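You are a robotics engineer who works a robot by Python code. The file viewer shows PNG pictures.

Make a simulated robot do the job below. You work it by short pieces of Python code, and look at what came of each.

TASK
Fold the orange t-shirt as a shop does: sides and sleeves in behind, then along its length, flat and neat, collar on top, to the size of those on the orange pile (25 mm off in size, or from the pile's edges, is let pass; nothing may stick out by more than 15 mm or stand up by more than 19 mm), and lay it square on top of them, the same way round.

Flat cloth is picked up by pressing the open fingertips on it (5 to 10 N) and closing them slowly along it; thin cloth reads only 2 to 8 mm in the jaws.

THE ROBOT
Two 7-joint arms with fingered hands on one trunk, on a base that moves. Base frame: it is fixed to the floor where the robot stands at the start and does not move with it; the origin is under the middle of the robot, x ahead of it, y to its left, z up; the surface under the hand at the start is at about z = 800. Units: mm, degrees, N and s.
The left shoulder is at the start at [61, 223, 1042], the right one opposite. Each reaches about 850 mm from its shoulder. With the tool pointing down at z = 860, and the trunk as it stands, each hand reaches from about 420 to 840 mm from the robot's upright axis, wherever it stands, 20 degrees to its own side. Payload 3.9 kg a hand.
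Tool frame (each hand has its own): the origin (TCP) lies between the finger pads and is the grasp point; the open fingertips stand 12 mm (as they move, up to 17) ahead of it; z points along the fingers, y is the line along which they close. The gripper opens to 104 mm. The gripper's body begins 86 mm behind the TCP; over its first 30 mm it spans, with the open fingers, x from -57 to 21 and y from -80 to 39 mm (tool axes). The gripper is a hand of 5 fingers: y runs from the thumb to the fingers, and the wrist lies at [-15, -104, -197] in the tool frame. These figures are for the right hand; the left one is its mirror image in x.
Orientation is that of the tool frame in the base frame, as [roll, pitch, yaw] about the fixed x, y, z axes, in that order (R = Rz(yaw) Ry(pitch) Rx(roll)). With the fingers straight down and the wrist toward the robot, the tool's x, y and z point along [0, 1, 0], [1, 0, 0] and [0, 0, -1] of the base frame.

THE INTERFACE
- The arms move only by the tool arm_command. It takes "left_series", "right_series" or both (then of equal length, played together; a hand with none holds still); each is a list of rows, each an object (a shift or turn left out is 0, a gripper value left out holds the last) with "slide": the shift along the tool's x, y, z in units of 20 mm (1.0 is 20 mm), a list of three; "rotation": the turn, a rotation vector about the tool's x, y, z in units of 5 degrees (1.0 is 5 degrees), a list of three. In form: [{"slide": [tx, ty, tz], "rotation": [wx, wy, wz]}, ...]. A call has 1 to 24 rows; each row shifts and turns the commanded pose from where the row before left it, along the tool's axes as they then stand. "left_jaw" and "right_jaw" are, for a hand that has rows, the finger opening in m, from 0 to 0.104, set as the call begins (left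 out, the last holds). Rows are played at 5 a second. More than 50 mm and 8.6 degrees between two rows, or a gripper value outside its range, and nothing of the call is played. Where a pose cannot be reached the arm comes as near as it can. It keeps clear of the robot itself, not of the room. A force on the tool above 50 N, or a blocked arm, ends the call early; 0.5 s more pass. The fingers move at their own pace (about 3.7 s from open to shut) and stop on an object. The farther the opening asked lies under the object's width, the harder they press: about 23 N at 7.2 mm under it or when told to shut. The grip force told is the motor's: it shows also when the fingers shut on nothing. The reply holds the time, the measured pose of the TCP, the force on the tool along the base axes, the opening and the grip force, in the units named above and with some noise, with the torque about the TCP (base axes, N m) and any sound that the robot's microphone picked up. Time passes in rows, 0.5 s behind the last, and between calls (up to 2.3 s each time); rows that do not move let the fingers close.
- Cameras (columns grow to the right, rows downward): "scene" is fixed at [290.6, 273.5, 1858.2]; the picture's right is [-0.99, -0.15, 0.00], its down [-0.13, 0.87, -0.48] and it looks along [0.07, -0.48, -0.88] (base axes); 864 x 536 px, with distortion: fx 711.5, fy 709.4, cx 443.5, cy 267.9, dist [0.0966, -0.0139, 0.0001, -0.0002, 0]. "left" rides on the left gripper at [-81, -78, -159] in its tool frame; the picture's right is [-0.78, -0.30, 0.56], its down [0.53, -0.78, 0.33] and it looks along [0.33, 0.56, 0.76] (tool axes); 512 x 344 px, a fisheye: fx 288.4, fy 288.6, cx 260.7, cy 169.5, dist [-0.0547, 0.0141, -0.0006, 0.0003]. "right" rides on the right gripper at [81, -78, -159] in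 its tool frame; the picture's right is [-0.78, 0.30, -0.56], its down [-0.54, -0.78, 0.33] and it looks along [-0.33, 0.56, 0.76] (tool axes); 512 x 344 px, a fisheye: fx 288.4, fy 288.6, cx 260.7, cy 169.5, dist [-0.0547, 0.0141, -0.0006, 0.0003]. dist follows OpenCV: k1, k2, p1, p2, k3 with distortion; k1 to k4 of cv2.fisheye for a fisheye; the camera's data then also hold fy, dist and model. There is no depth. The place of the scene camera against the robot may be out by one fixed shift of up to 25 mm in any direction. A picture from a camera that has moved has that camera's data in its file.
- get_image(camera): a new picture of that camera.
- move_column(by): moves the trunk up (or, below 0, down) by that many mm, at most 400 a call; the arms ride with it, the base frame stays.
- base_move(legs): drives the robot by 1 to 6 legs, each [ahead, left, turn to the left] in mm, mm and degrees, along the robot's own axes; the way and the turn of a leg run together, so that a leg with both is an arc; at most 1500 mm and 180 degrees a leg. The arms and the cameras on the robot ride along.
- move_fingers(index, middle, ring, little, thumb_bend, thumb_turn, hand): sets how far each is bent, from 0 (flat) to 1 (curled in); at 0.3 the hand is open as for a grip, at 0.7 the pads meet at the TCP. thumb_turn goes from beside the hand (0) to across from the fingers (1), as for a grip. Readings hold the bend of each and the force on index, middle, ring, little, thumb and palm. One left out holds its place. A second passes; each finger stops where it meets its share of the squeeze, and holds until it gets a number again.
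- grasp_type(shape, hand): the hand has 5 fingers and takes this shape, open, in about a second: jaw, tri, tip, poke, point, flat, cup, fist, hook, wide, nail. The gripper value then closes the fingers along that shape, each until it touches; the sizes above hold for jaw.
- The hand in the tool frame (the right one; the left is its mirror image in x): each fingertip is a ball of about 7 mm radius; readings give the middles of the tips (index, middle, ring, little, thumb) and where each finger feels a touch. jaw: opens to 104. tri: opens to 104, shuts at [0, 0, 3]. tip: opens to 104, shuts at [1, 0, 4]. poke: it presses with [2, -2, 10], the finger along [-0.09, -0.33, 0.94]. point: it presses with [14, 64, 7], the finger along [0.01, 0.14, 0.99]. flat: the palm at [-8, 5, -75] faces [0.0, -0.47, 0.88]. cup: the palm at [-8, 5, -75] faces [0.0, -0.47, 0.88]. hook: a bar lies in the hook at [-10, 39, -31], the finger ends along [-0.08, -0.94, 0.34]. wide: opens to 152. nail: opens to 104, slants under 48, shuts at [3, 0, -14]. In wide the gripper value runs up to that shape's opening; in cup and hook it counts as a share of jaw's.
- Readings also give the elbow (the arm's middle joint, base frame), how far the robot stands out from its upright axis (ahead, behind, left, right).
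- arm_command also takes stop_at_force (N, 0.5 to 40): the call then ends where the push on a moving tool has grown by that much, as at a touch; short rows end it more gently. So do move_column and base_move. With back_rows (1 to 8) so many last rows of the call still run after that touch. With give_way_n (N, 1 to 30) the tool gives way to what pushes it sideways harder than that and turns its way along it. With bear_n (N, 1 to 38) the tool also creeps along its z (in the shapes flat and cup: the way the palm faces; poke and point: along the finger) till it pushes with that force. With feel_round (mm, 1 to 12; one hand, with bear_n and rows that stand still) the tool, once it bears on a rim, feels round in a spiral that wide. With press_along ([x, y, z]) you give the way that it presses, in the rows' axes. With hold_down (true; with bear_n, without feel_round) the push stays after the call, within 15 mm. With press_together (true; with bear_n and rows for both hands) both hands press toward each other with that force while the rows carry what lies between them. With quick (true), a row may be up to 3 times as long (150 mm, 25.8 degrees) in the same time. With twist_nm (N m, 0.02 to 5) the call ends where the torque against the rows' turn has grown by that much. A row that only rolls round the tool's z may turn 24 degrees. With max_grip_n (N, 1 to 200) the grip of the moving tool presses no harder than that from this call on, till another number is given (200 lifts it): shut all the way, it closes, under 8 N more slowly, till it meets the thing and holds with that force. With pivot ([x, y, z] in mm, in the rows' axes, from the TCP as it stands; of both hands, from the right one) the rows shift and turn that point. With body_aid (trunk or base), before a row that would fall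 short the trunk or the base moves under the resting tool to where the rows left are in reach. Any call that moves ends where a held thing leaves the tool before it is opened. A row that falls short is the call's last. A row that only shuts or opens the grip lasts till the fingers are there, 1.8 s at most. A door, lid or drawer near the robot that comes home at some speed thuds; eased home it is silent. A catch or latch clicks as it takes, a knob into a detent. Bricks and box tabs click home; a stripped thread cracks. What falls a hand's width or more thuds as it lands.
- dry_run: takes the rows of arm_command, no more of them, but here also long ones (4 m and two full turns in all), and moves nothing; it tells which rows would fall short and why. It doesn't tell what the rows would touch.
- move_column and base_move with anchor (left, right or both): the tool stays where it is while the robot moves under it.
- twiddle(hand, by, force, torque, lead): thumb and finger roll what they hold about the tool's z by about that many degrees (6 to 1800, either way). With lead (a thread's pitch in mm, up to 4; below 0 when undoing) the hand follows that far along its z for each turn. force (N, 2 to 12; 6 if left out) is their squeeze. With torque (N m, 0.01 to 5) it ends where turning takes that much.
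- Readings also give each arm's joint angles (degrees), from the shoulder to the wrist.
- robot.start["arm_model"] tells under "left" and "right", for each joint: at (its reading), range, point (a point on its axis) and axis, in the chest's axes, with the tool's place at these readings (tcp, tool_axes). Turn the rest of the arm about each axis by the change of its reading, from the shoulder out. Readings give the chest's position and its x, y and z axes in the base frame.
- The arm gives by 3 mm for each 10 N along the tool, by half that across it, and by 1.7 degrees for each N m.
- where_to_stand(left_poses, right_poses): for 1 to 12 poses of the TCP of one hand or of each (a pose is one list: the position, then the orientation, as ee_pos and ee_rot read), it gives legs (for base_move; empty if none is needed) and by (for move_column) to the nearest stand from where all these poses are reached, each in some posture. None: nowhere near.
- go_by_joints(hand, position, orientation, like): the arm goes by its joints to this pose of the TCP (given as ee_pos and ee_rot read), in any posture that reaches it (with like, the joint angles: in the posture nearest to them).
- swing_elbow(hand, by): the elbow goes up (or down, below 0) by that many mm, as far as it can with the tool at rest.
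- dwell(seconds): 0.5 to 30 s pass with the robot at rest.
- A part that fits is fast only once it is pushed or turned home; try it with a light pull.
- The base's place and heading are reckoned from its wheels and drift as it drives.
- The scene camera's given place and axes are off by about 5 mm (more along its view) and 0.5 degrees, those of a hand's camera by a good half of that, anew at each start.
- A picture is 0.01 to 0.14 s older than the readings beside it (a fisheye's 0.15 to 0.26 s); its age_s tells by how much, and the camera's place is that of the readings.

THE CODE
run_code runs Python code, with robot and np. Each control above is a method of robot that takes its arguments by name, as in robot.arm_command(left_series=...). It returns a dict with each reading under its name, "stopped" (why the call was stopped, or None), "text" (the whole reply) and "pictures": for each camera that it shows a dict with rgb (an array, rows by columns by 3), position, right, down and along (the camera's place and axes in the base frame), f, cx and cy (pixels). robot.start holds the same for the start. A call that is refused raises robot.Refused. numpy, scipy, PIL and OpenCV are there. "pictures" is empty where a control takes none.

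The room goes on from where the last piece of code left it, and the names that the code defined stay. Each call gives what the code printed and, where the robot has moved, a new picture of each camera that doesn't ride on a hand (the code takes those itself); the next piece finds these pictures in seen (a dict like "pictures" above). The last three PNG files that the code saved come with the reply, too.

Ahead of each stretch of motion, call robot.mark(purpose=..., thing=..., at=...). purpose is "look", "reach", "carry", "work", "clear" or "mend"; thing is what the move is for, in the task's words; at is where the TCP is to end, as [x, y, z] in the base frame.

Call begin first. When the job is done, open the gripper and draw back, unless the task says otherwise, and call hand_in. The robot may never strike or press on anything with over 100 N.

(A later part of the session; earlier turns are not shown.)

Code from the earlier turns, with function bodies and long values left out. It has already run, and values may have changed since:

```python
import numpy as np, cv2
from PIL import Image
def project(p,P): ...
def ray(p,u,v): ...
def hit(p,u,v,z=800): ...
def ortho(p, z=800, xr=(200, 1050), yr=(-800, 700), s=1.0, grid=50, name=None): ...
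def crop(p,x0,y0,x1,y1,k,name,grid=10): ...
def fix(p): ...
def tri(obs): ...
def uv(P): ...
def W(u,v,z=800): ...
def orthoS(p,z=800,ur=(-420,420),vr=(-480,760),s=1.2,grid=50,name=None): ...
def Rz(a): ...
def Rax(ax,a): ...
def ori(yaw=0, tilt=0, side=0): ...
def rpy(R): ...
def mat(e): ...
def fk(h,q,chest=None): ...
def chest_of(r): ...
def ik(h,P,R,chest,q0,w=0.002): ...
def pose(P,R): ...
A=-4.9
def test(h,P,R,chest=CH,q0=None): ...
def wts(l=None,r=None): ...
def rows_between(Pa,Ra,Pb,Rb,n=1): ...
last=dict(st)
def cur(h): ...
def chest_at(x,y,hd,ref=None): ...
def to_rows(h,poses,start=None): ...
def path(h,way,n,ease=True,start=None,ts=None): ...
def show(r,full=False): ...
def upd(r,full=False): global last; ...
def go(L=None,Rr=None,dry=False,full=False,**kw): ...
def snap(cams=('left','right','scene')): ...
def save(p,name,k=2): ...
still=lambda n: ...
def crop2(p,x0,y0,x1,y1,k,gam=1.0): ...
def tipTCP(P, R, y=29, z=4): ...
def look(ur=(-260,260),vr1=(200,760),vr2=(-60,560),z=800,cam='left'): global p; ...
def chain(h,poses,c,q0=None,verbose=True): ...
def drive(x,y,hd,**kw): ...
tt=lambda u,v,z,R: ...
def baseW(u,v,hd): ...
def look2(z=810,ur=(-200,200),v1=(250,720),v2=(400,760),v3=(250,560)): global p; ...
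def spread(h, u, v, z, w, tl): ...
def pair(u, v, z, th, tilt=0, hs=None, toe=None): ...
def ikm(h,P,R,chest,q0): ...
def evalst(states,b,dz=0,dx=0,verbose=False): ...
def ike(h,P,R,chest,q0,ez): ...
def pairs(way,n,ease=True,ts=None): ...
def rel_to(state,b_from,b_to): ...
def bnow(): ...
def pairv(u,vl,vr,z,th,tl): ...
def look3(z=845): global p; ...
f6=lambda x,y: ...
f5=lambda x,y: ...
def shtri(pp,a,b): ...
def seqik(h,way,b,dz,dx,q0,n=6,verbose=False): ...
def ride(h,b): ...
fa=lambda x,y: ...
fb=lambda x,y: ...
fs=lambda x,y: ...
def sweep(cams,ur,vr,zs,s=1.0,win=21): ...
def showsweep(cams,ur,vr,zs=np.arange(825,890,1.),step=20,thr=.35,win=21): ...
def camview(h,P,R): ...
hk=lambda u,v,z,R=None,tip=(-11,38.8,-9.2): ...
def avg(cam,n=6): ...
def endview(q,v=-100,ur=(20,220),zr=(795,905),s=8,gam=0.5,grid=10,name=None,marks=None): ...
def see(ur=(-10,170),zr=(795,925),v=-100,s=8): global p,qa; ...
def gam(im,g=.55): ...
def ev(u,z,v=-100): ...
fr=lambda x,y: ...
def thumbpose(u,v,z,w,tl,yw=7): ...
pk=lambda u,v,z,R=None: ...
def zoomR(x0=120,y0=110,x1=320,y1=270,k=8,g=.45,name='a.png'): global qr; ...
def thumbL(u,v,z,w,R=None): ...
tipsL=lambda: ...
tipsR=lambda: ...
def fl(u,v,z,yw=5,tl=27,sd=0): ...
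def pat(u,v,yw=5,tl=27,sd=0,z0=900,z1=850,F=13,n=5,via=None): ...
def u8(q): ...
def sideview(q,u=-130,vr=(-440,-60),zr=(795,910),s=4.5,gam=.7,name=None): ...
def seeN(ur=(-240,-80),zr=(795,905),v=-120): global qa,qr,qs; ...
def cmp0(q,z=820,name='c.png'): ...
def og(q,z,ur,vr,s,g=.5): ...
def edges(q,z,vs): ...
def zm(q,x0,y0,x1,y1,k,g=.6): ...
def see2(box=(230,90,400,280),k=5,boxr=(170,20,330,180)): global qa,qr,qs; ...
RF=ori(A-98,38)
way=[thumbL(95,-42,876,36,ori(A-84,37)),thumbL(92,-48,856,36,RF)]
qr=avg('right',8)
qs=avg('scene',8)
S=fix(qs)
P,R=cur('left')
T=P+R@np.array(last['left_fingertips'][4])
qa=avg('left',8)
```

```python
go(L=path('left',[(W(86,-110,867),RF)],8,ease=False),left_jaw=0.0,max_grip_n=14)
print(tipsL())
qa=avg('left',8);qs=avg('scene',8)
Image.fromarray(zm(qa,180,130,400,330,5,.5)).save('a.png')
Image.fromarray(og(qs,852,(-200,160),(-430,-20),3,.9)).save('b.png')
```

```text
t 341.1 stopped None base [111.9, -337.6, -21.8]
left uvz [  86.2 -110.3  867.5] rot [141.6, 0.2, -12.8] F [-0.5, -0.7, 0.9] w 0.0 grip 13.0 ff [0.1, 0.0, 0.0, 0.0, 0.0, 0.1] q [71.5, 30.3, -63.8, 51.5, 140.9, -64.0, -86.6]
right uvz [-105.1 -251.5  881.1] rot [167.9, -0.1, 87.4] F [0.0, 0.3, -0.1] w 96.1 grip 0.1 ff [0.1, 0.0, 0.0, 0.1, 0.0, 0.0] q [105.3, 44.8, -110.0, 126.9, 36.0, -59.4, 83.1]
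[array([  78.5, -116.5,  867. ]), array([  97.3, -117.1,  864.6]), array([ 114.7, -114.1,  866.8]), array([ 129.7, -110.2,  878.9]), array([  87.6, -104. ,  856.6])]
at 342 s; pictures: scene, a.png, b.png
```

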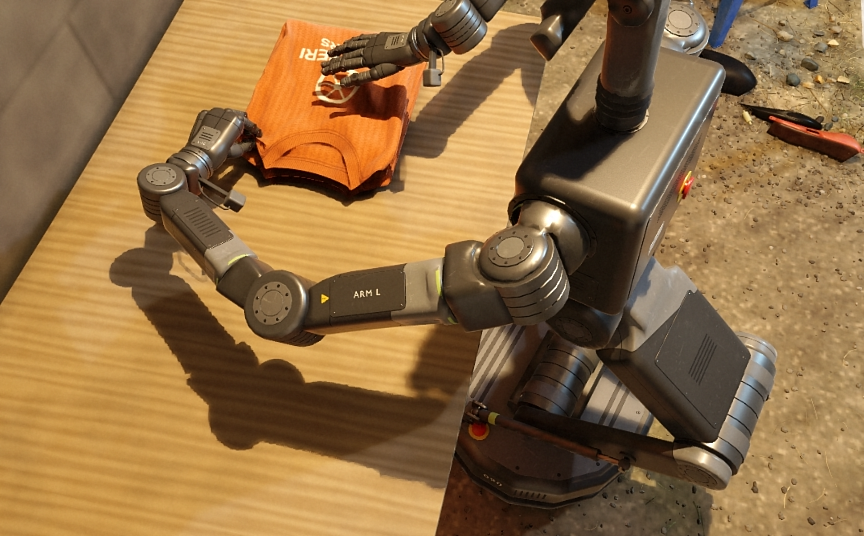

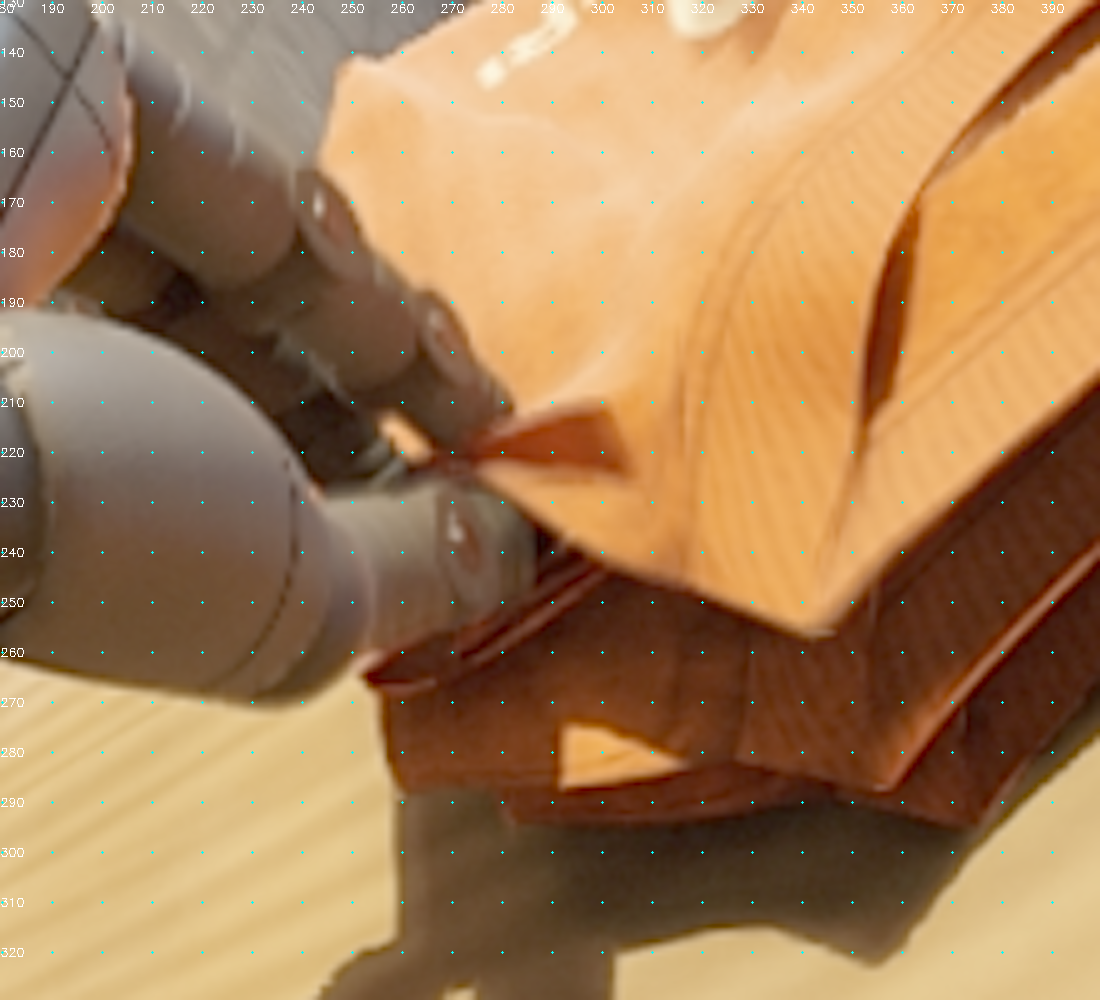

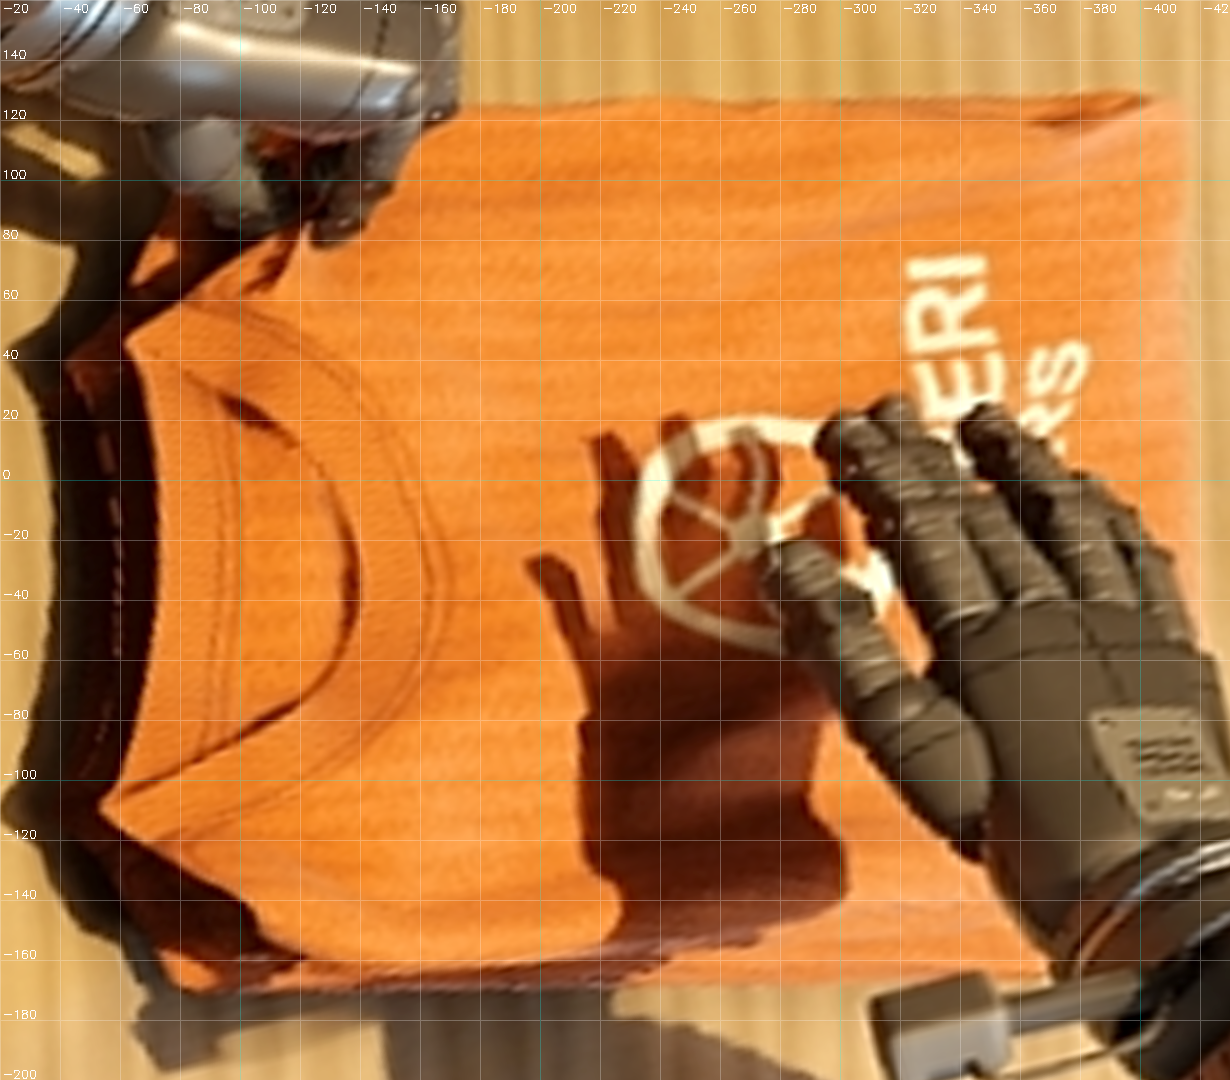

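```python
go(L=path('left',[(W(98,-102,867),RF)],5,ease=False))
qa=avg('left',8);qs=avg('scene',8)
Image.fromarray(zm(qa,180,130,400,330,5,.5)).save('a.png')
Image.fromarray(og(qs,852,(-200,160),(-430,-20),3,.9)).save('b.png')
```

```text
t 342.9 stopped None base [111.9, -337.6, -21.8]
left uvz [  97.4 -102.4  866.8] rot [141.7, -0.2, -12.9] F [-1.0, -1.1, 0.6] w 0.0 grip 14.0 ff [0.0, 0.0, 0.0, 0.0, 0.0, 0.0] q [72.3, 29.1, -63.1, 46.8, 140.8, -67.0, -88.4]
right uvz [-105.1 -251.5  881.1] rot [167.9, -0.1, 87.4] F [0.1, 0.3, -0.2] w 96.1 grip 0.0 ff [0.1, 0.0, 0.1, 0.1, 0.0, 0.0] q [105.3, 44.8, -110.0, 126.9, 36.0, -59.4, 83.1]
at 343 s; pictures: scene, a.png, b.png
```

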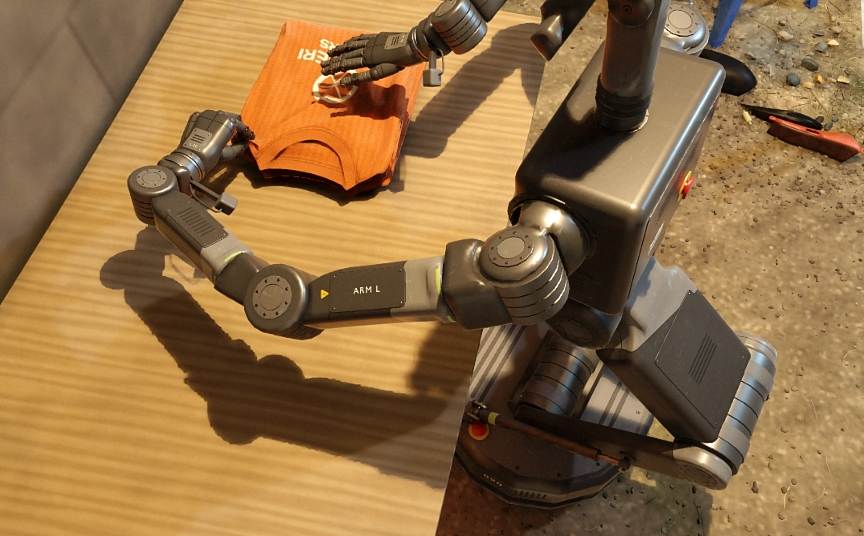

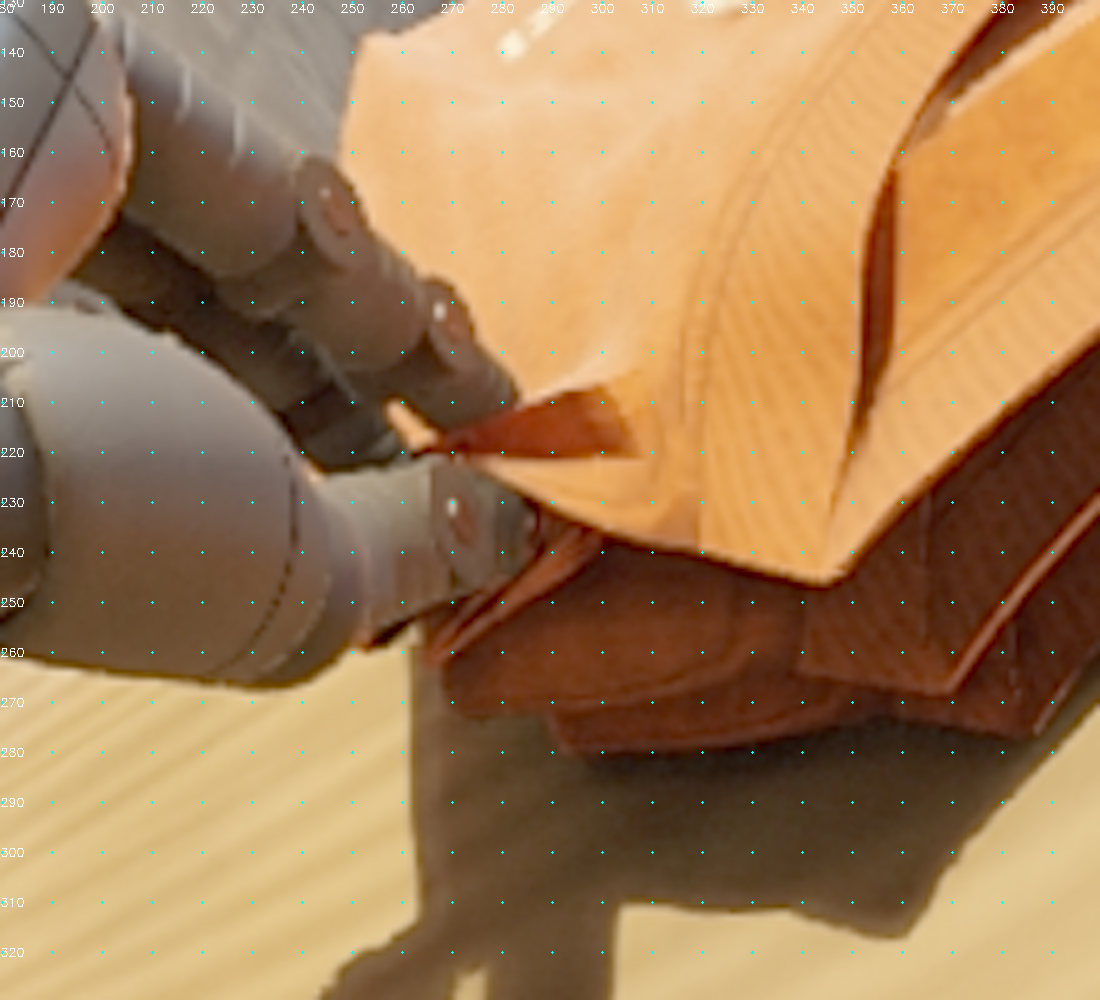

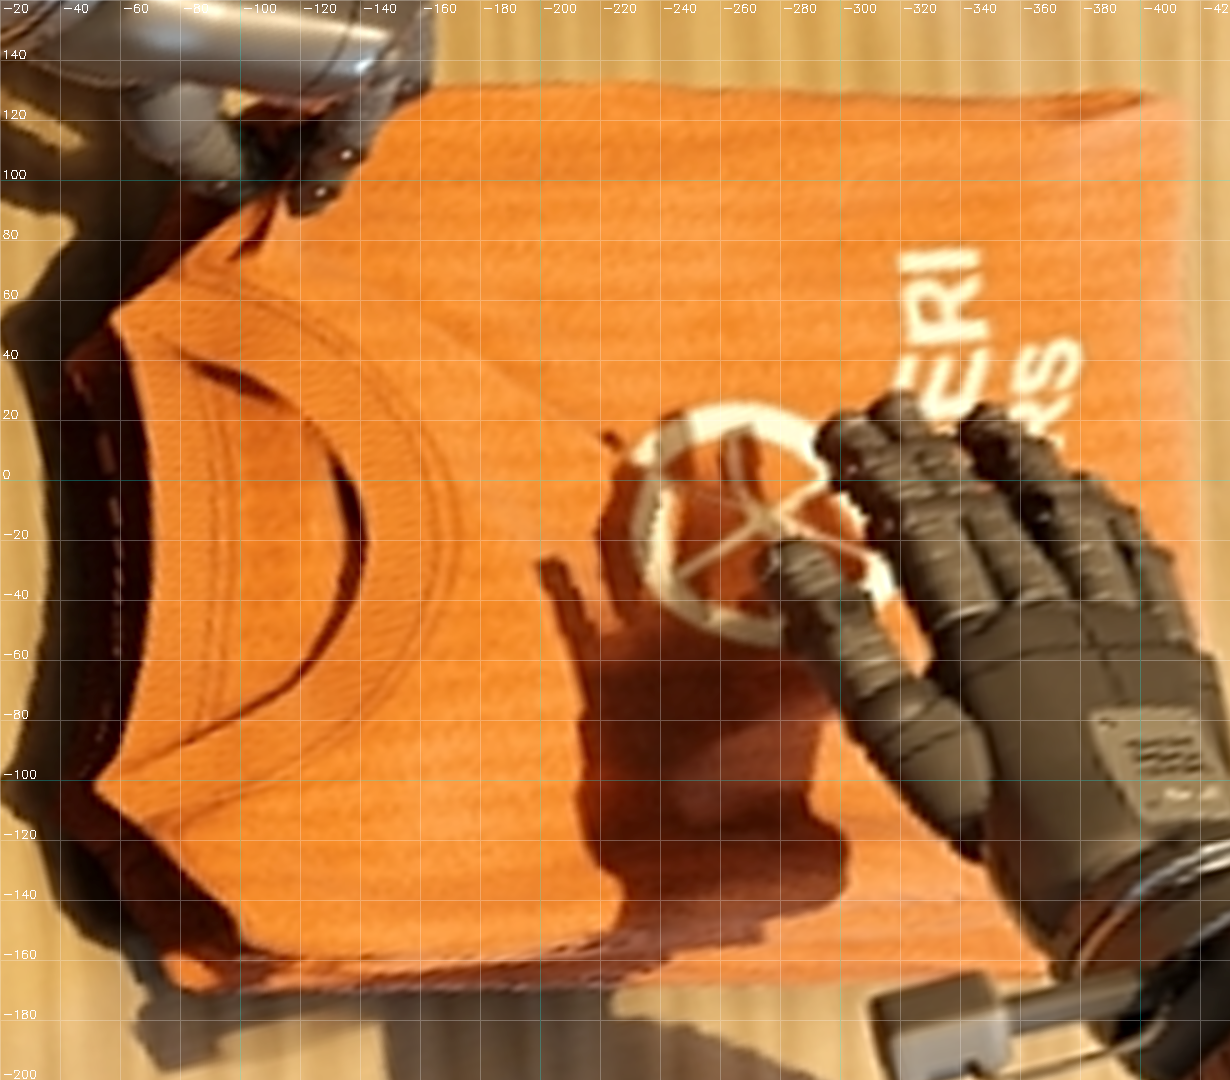

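```python
robot.mark(purpose='clear',thing='far shoulder of the orange t-shirt',at=[float(x) for x in W(100,10,875)])
go(L=path('left',[(W(94,-98,868),RF)],5,ease=False),left_jaw=0.036)
way=[(W(96,-70,870),RF),(W(100,15,872),ori(A-90,38))]
go(L=path('left',way,7))
qa=avg('left',8);qs=avg('scene',8);qr=avg('right',8)
Image.fromarray(np.hstack([crop2(u8(qa),190,0,512,344,3,0.8),crop2(u8(qr),40,0,340,344,3,0.9)])).save('a.png')
Image.fromarray(og(qs,852,(-200,160),(-430,-20),3,.9)).save('b.png')
```

```text
t 344.3 stopped None base [111.9, -337.6, -21.8]
left uvz [ 94.7 -96.8 867.8] rot [142.2, 0.0, -12.9] F [-0.6, 0.1, 0.7] w 37.2 grip 0.2 ff [0.0, 0.0, 0.0, 0.0, 0.1, 0.0] q [72.1, 30.4, -63.1, 48.8, 140.3, -66.6, -87.3]
right uvz [-105.  -251.4  881.1] rot [167.9, -0.1, 87.4] F [0.1, 0.2, -0.1] w 96.1 grip 0.0 ff [0.1, 0.0, 0.1, 0.1, 0.0, 0.0] q [105.3, 44.8, -110.0, 127.0, 36.0, -59.4, 83.1]
t 346.3 stopped None base [111.9, -337.6, -21.8]
left uvz [100.5  15.5 871.8] rot [142.3, 0.0, -5.3] F [-0.2, -0.7, 0.2] w 37.2 grip 0.1 ff [0.0, 0.0, 0.0, 0.0, 0.0, 0.0] q [65.2, 45.9, -56.4, 60.0, 141.0, -65.5, -85.3]
right uvz [-104.8 -251.1  881.1] rot [167.9, 0.0, 87.4] F [0.1, 0.1, -0.2] w 96.1 grip 0.0 ff [0.1, 0.0, 0.1, 0.0, 0.0, 0.1] q [105.3, 44.8, -110.0, 126.9, 36.1, -59.4, 83.0]
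at 346 s; pictures: scene, a.png, b.png
```

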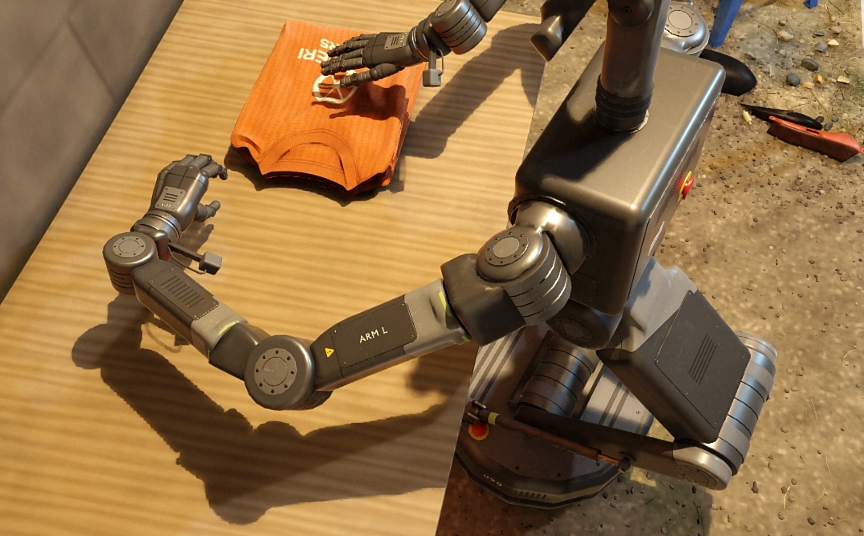

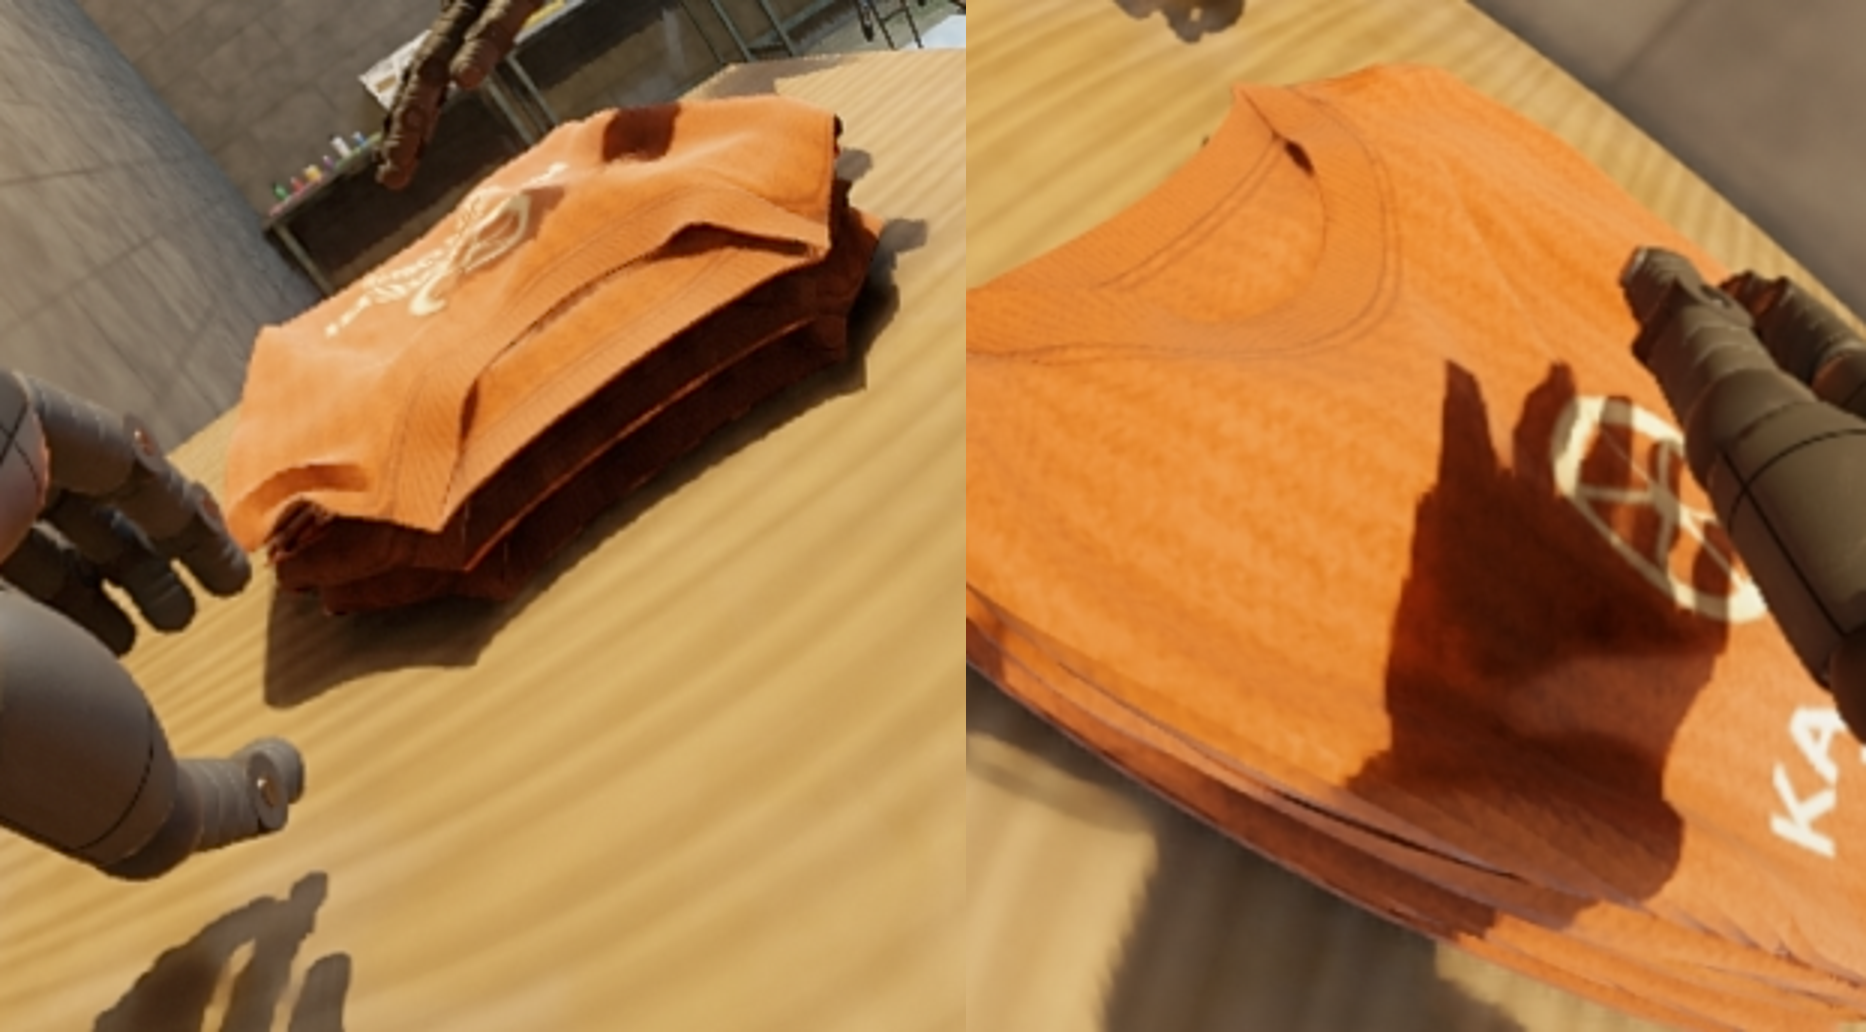

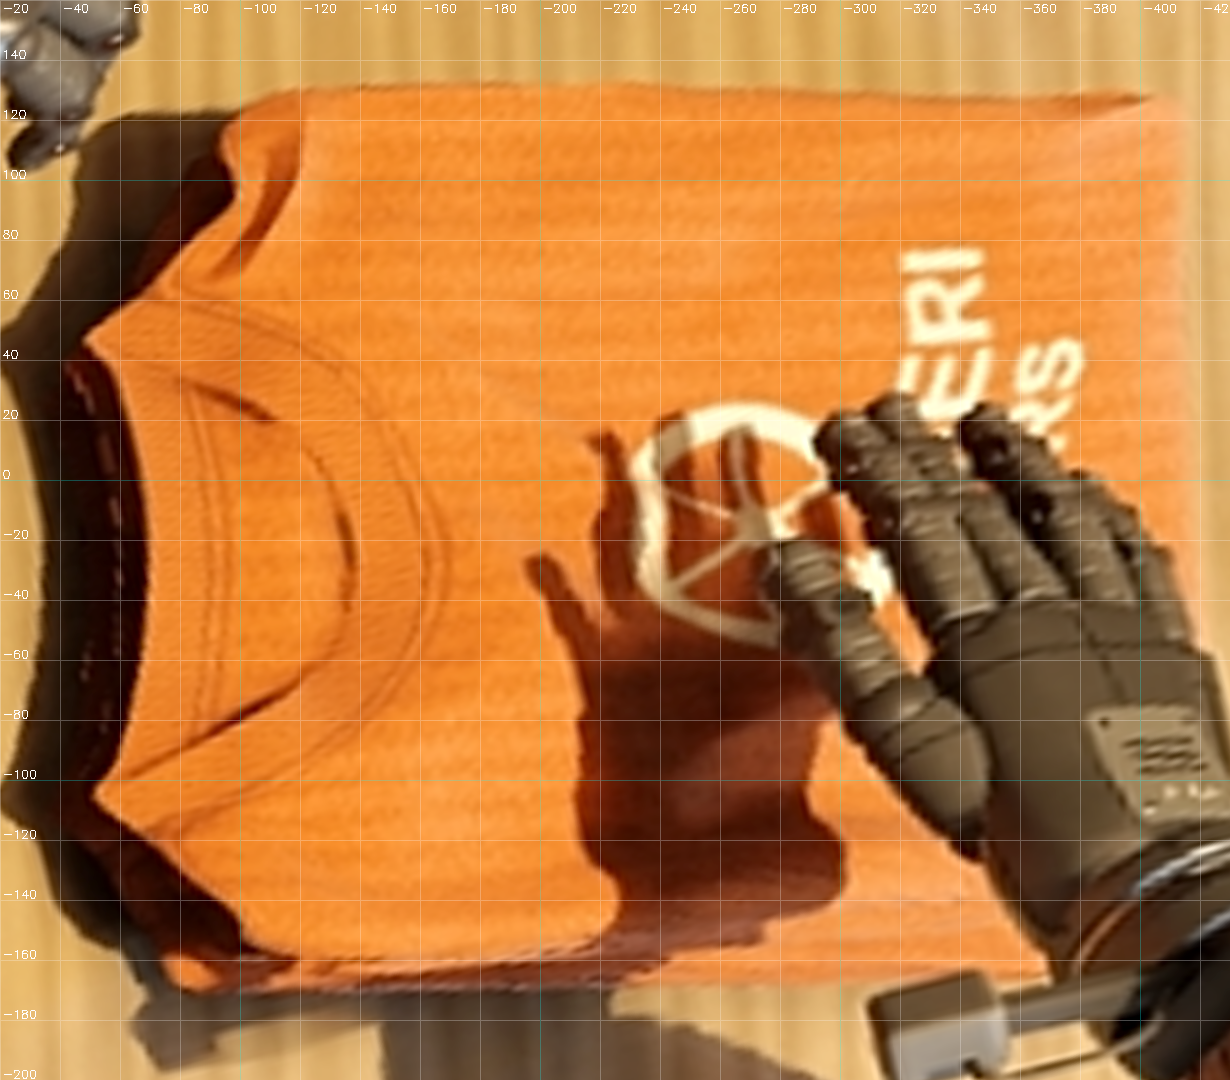

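```python
print(uv(qa['position']))
a=endview(qa,v=-110,zr=(820,920),ur=(-190,150),s=5,gam=1.0);b=endview(qa,v=-400,zr=(820,900),ur=(-230,150),s=1700/380,gam=1.0)
Image.fromarray(np.vstack([a,b[:,:a.shape[1]]])).save('a.png')
Z,Q=showsweep([u8(qs),u8(qa)],(-160,130),(-260,-60),step=15,thr=.45)
```

```text
[ 21.  175.6 951.1]
      -70  -85 -100 -115 -130 -145 -160 -175 -190 -205 -220 -235 -250
 120    .    .    .    .    .    .   30    .    .    .   69    .    .
 105    .    .    .    .   71   69   70   86    .   83   83   83   82
  90    .    .    .    .   72   72   79   77   76   73   76   76    .
  75   71   72   52   83   79   71   82   79   76   26   25    .    .
  60   42    .    .   85   82   55   42   72   41   37    .   30   48
  45    .    .   61   60   61   59    .    .   47   40   41   77    .
  30   40   55   54    .    .    .   59    .    .    .    .    .   50
  15   41    .   55    .    .   78   79   56   56    .    .    .   50
   0   40   41   42   43   51    .   54   55   55    .    .    .   26
 -15    .   40   42   43   50   50    .    .    .   66   60   60   61
 -30    .   40   41   45   50   50    .    .    .   47   59   59    .
 -45   40   41   41    .   50    .    .    .   69    .   59   62   64
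 -60   40    .    .    .   49    .   64    .    .    .    .   69   66
 -75   40    .   48   48    .   38    .    .    .    .    .    .    .
 -90    .    .    .    .   46   67    .   26    .    .    .   51   39
-105   38    .    .   37   62   39   31    .    .    .    .   86   60
-120   49   39    .   58   60    .    .   49    .    .    .    .   59
-135    .   53   39    .   61   61   76   58    .   66   64    .   73
-150    .    .   42   33   68   48   67   67    .   47   45   45   73
at 346 s; pictures: a.png
```

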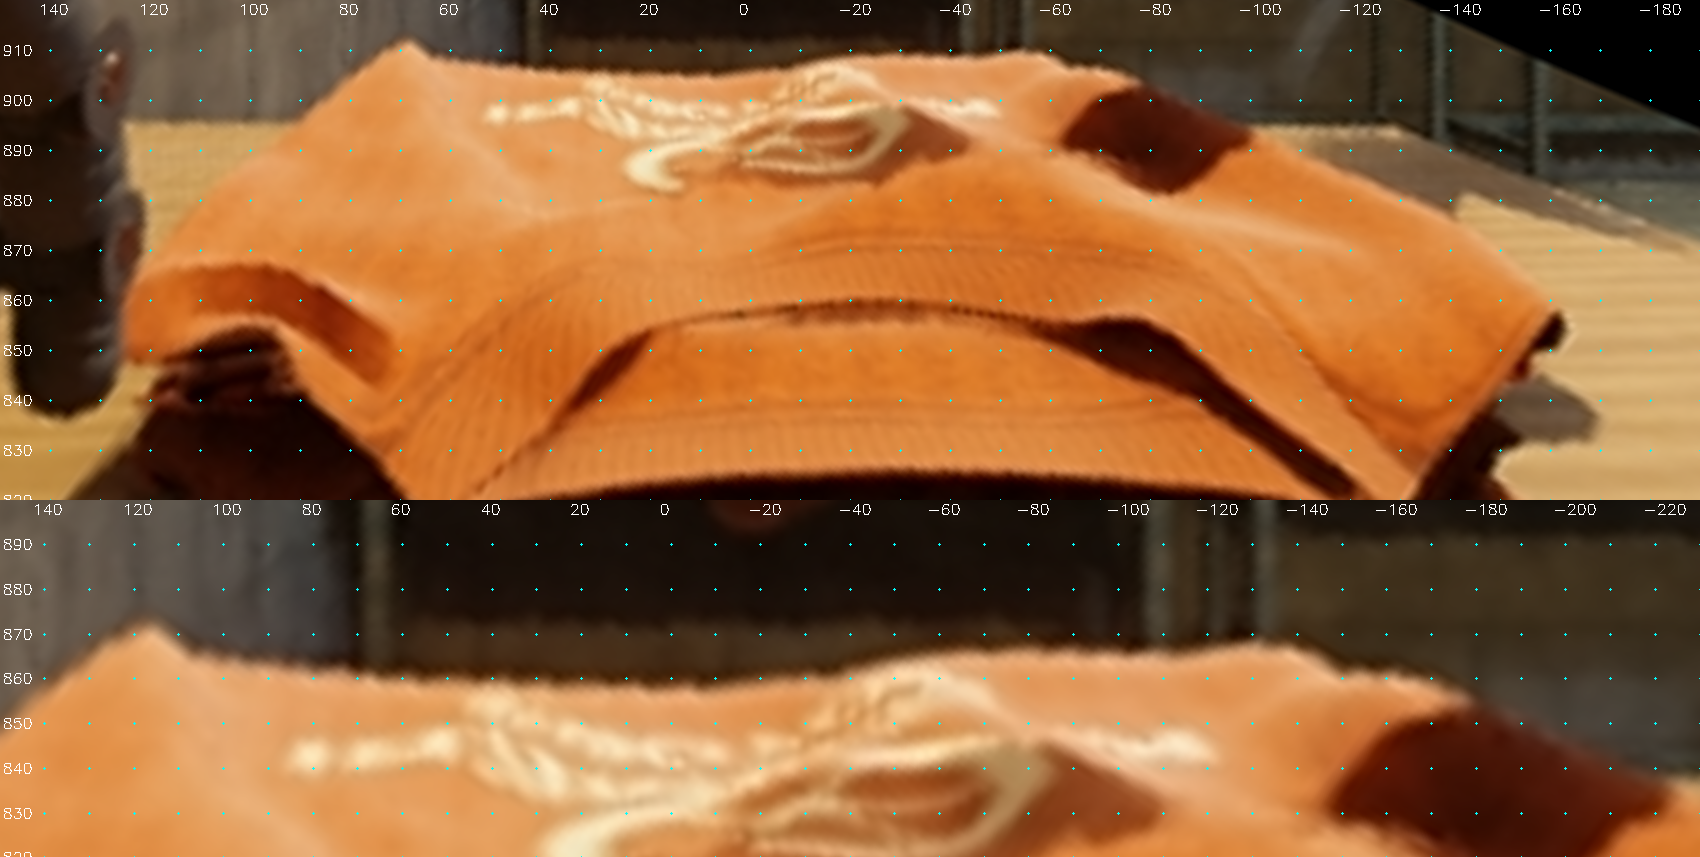

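```python
go(Rr=path('right',[fl(70,-330,912,4,24),fl(124,-372,900,4,29),fl(124,-372,853,4,29),fl(124,-372,900,4,29),fl(0,-285,900,8,29),fl(0,-285,855,8,29)],20),dry=True)
robot.mark(purpose='work',thing='orange t-shirt (pat flat)',at=[float(x) for x in fl(0,-285,856,8,29)[0]])
pat(124,-372,yw=4,tl=29,z0=900,z1=854,F=10,n=6,via=[fl(70,-330,912,4,24)])
pat(0,-285,yw=8,tl=29,z0=902,z1=856,F=10,n=6,via=[fl(50,-320,903,6,29)])
qa=avg('left',8);qs=avg('scene',8)
a=endview(qa,v=-110,zr=(820,920),ur=(-190,150),s=5,gam=1.0);b=endview(qa,v=-400,zr=(820,900),ur=(-230,150),s=1700/380,gam=1.0)
Image.fromarray(np.vstack([a,b[:,:a.shape[1]]])).save('a.png')
```

```text
every row is in reach
right fingertips at the last pose, as now bent (base frame): [[613.0, -621.0, 855.0], [625.0, -643.0, 850.0], [617.0, -666.0, 855.0], [593.0, -689.0, 854.0], [566.0, -596.0, 855.0]]
t 348.7 stopped None base [111.9, -337.6, -21.8]
left uvz [100.1  15.  871.9] rot [142.3, 0.0, -5.3] F [-0.5, -0.5, 0.3] w 37.2 grip 0.1 ff [0.1, 0.0, 0.0, 0.0, 0.0, 0.0] q [65.2, 46.0, -56.5, 60.3, 140.9, -65.4, -85.2]
right uvz [  39.5 -367.8  804. ] rot [150.9, 0.0, 89.2] F [0.2, -0.4, -0.4] w 96.1 grip 0.0 ff [0.1, 0.1, 0.1, 0.1, 0.0, 0.0] q [82.8, 44.8, -101.5, 90.2, 1.9, -25.3, 88.3]
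t 350.5 stopped None base [111.9, -337.6, -21.8]
left uvz [100.1  15.2 872. ] rot [142.3, 0.0, -5.3] F [-0.5, -0.5, 0.3] w 37.2 grip 0.0 ff [0.1, 0.0, 0.1, 0.0, 0.0, 0.0] q [65.2, 45.9, -56.5, 60.1, 140.9, -65.4, -85.2]
right uvz [  40.2 -368.2  787.7] rot [151.2, 0.0, 89.3] F [-0.3, -0.3, 5.5] w 0.0 grip 0.2 ff [0.2, 0.1, 0.0, 0.0, 0.0, 0.0] q [79.9, 44.0, -99.9, 88.0, -0.2, -24.2, 88.7]
   pressed [ 123.9 -372.3  859.2] [-0.3, -0.3, 5.5] [-397.9 -521.4 1025. ]
t 351.7 stopped None base [111.9, -337.6, -21.8]
left uvz [100.4  15.1 872. ] rot [142.3, 0.0, -5.3] F [-0.4, -0.4, 0.5] w 37.2 grip 0.2 ff [0.0, 0.1, 0.1, 0.1, 0.0, 0.0] q [65.2, 45.9, -56.5, 60.2, 141.0, -65.4, -85.2]
right uvz [  39.5 -368.4  828. ] rot [151.1, 0.0, 88.7] F [0.1, 0.3, -0.4] w 0.0 grip 0.0 ff [0.0, 0.0, 0.0, 0.0, 0.0, 0.1] q [87.3, 45.6, -103.8, 92.5, 6.7, -26.6, 86.5]
t 353.9 stopped None base [111.9, -337.6, -21.8]
left uvz [100.2  14.8 872.2] rot [142.3, 0.0, -5.3] F [-0.5, -0.3, 0.3] w 37.2 grip 0.0 ff [0.1, 0.0, 0.0, 0.0, 0.0, 0.0] q [65.2, 45.8, -56.5, 60.0, 140.9, -65.5, -85.3]
right uvz [ -84.1 -287.5  803.1] rot [150.8, 0.2, 93.1] F [0.0, 0.2, 0.0] w 0.0 grip 0.1 ff [0.1, 0.1, 0.1, 0.0, 0.0, 0.0] q [76.7, 54.2, -102.1, 119.9, -8.7, -43.2, 90.7]
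t 355.7 stopped None base [111.9, -337.6, -21.8]
left uvz [100.1  15.1 872. ] rot [142.3, 0.0, -5.3] F [-0.5, -0.3, 0.4] w 37.2 grip 0.0 ff [0.0, 0.0, 0.0, 0.1, 0.0, 0.1] q [65.2, 45.7, -56.5, 59.8, 140.9, -65.5, -85.4]
right uvz [ -84.  -286.3  790.3] rot [151.0, -0.4, 93.1] F [0.0, -0.1, 4.3] w 0.0 grip 0.1 ff [0.1, 0.0, 0.0, 0.0, 0.1, 0.1] q [75.5, 53.4, -102.9, 118.2, -11.3, -42.3, 93.3]
   pressed [-2.000e-01 -2.860e+02  8.586e+02] [0.0, -0.1, 4.3] [-450.1 -544.9 1021. ]
t 356.9 stopped None base [111.9, -337.6, -21.8]
left uvz [100.3  15.  872.1] rot [142.3, 0.0, -5.3] F [-0.5, -0.4, 0.4] w 37.2 grip 0.0 ff [0.0, 0.0, 0.1, 0.0, 0.1, 0.0] q [65.2, 45.8, -56.5, 59.9, 140.9, -65.5, -85.3]
right uvz [ -84.6 -287.5  830.5] rot [151.0, 0.1, 93.1] F [0.0, 0.1, -0.7] w 0.0 grip 0.0 ff [0.0, 0.0, 0.0, 0.0, 0.0, 0.0] q [81.1, 55.4, -102.4, 122.6, -2.8, -44.0, 88.0]
at 357 s; pictures: scene, a.png
```

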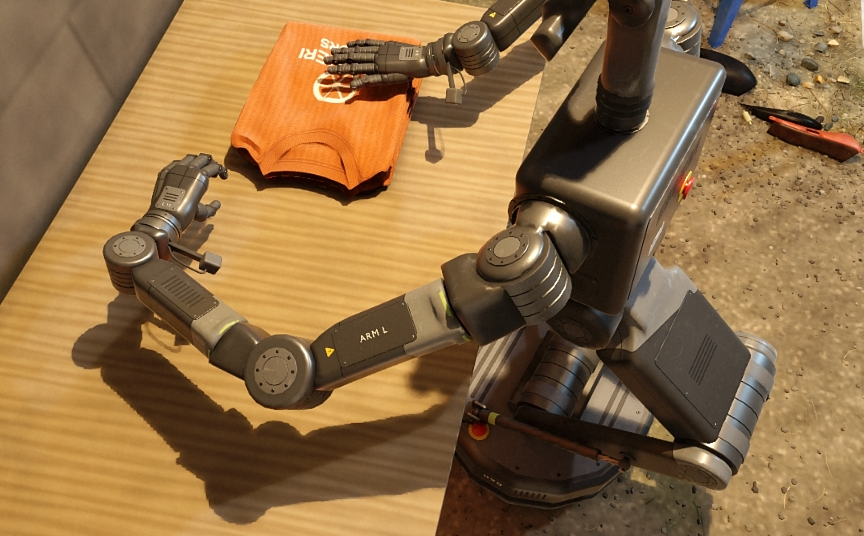

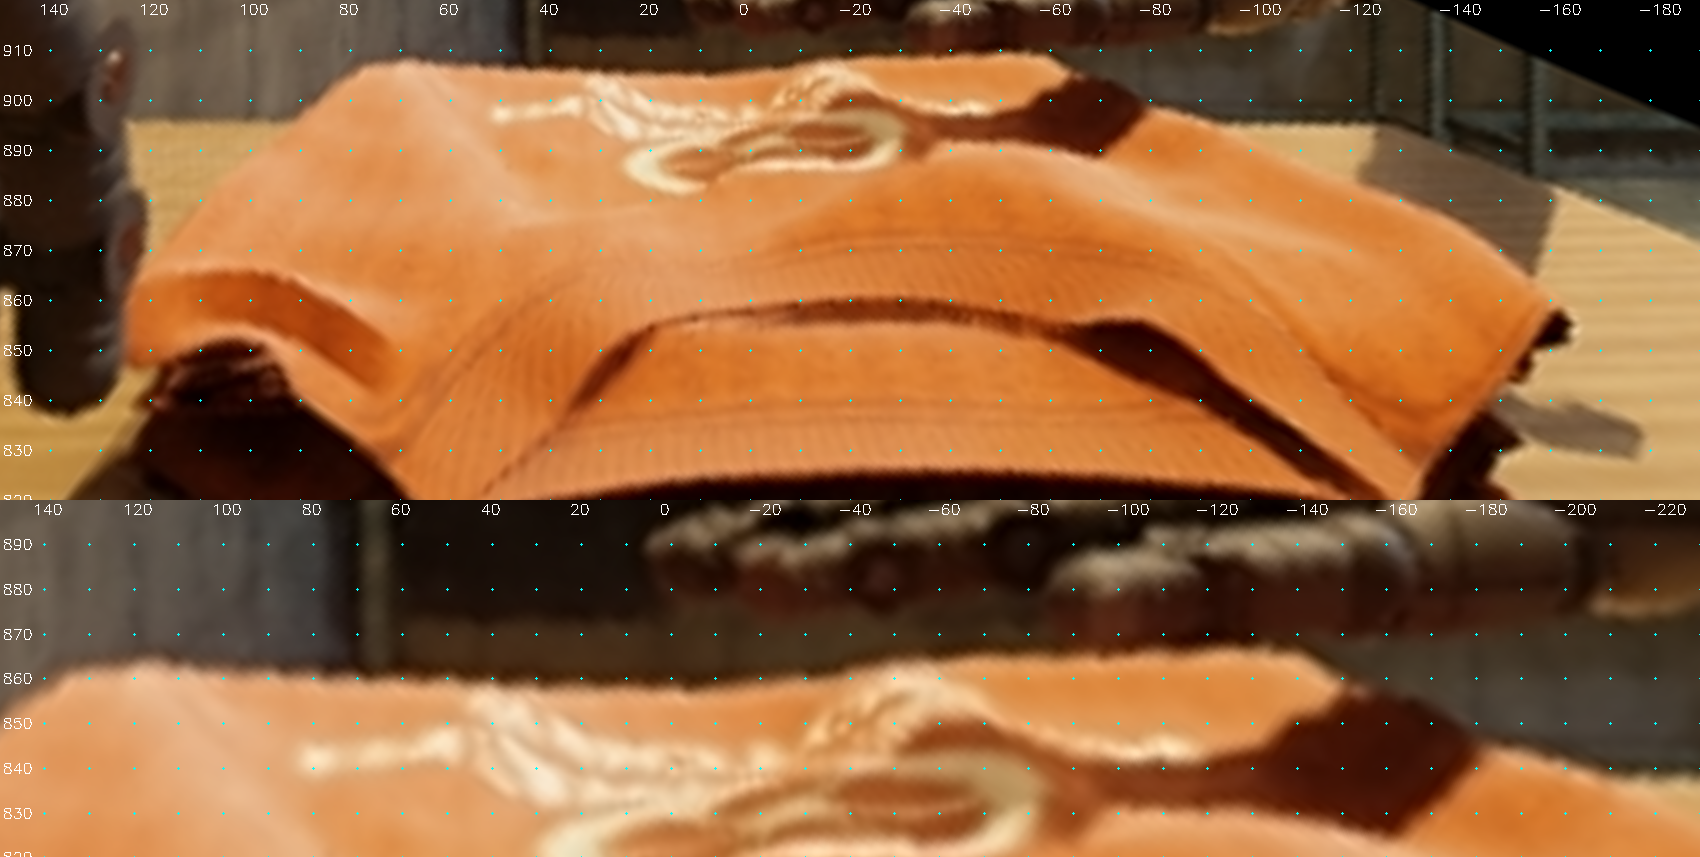

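```python
print(tipsR())
go(Rr=path('right',[fl(-8,-172,902,12,29),fl(-8,-172,855,12,29),fl(-8,-172,900,12,29),fl(120,-122,900,8,27),fl(120,-122,852,8,27)],20),dry=True)
robot.mark(purpose='work',thing='orange t-shirt (pat flat)',at=[float(x) for x in fl(120,-122,852,8,27)[0]])
pat(-8,-172,yw=12,tl=29,z0=900,z1=855,F=10,n=5,via=[fl(-5,-200,902,11,29)])
qa=avg('left',8)
a=endview(qa,v=-110,zr=(820,920),ur=(-190,150),s=5,gam=1.0)
pat(120,-120,yw=8,tl=27,z0=898,z1=851,F=10,n=5,via=[fl(90,-130,900,9,28)])
qa=avg('left',8);qs=avg('scene',8)
b=endview(qa,v=-110,zr=(820,920),ur=(-190,150),s=5,gam=1.0)
Image.fromarray(np.vstack([a,b])).save('a.png')
Image.fromarray(og(qs,852,(-200,160),(-430,-20),3,.9)).save('b.png')
```

```text
[array([ -14.4, -266.9,  899.7]), array([  -0.9, -286.6,  898.9]), array([  -6.3, -309.6,  900.5]), array([ -29.2, -334.7,  898.4]), array([ -63.3, -243.7,  898.3])]
every row is in reach
right fingertips at the last pose, as now bent (base frame): [[748.0, -470.0, 853.0], [759.0, -491.0, 853.0], [752.0, -513.0, 854.0], [727.0, -537.0, 853.0], [701.0, -443.0, 854.0]]
t 358.9 stopped None base [111.9, -337.6, -21.8]
left uvz [100.4  15.2 871.9] rot [142.3, 0.0, -5.3] F [-0.6, -0.3, 0.3] w 37.2 grip 0.1 ff [0.0, 0.1, 0.1, 0.0, 0.0, 0.1] q [65.2, 45.8, -56.5, 60.0, 140.9, -65.5, -85.3]
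right uvz [ -91.3 -179.3  803.4] rot [151.1, 0.0, 97.3] F [-0.2, 0.0, -0.4] w 0.0 grip 0.0 ff [0.0, 0.0, 0.0, 0.0, 0.1, 0.0] q [75.8, 39.5, -103.4, 122.5, -7.6, -56.7, 89.7]
t 360.7 stopped None base [111.9, -337.6, -21.8]
left uvz [100.3  15.1 872. ] rot [142.3, 0.0, -5.3] F [-0.6, -0.4, 0.2] w 37.2 grip 0.0 ff [0.0, 0.1, 0.0, 0.0, 0.1, 0.0] q [65.3, 45.9, -56.5, 60.0, 140.9, -65.5, -85.2]
right uvz [ -91.7 -180.5  789.4] rot [151.1, -0.1, 97.2] F [1.3, -0.8, 6.1] w 0.0 grip 0.1 ff [0.0, 0.1, 0.0, 0.0, 0.0, 0.0] q [74.5, 39.3, -104.2, 121.0, -10.0, -55.7, 91.1]
   pressed [  -8.2 -173.9  857.6] [1.3, -0.8, 6.1] [-385.4 -503.3  995. ]
t 361.9 stopped None base [111.9, -337.6, -21.8]
left uvz [100.3  15.4 871.9] rot [142.3, 0.0, -5.3] F [-0.5, -0.4, 0.5] w 37.2 grip 0.1 ff [0.0, 0.0, 0.0, 0.1, 0.0, 0.0] q [65.2, 45.9, -56.5, 60.0, 140.9, -65.5, -85.3]
right uvz [ -92.3 -179.4  829. ] rot [150.9, 0.3, 96.8] F [0.5, 0.0, -0.7] w 0.0 grip 0.1 ff [0.0, 0.0, 0.0, 0.0, 0.0, 0.1] q [79.6, 39.8, -103.1, 125.5, -3.6, -59.1, 88.8]
t 364.0 stopped None base [111.9, -337.6, -21.8]
left uvz [100.5  15.6 872. ] rot [142.3, 0.0, -5.3] F [-0.1, -0.1, 0.4] w 37.2 grip 0.1 ff [0.1, 0.0, 0.0, 0.0, 0.0, 0.1] q [65.2, 46.0, -56.5, 60.3, 140.9, -65.3, -85.2]
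right uvz [  33.5 -121.7  805.7] rot [153.0, 0.1, 93.2] F [0.0, 0.4, -0.4] w 0.0 grip 0.1 ff [0.0, 0.1, 0.0, 0.0, 0.1, 0.0] q [80.1, 18.1, -99.6, 95.1, 5.9, -53.4, 86.8]
t 365.8 stopped None base [111.9, -337.6, -21.8]
left uvz [100.3  15.6 872. ] rot [142.3, 0.0, -5.3] F [-0.3, -0.3, 0.5] w 37.2 grip 0.1 ff [0.1, 0.1, 0.1, 0.0, 0.0, 0.0] q [65.2, 45.9, -56.5, 60.2, 140.9, -65.4, -85.2]
right uvz [  33.4 -122.6  787.6] rot [152.6, 0.2, 93.2] F [-0.1, 0.0, 3.3] w 0.0 grip 0.2 ff [0.1, 0.1, 0.0, 0.1, 0.0, 0.1] q [78.3, 17.7, -100.5, 93.4, 2.8, -52.2, 88.6]
   pressed [ 119.1 -121.7  855.2] [-0.1, 0.0, 3.3] [-298.8 -413.5  997. ]
t 366.9 stopped None base [111.9, -337.6, -21.8]
left uvz [100.5  15.5 871.9] rot [142.2, 0.0, -5.3] F [-0.1, -0.2, 0.4] w 37.2 grip 0.2 ff [0.1, 0.0, 0.0, 0.1, 0.1, 0.0] q [65.2, 46.0, -56.5, 60.3, 140.9, -65.3, -85.1]
right uvz [  33.1 -122.3  830.3] rot [153.1, -0.2, 93.1] F [-0.1, -0.2, -0.5] w 96.1 grip 0.1 ff [0.0, 0.0, 0.0, 0.1, 0.0, 0.1] q [83.6, 18.8, -99.5, 97.4, 9.9, -54.4, 86.1]
at 367 s; pictures: scene, a.png, b.png
```

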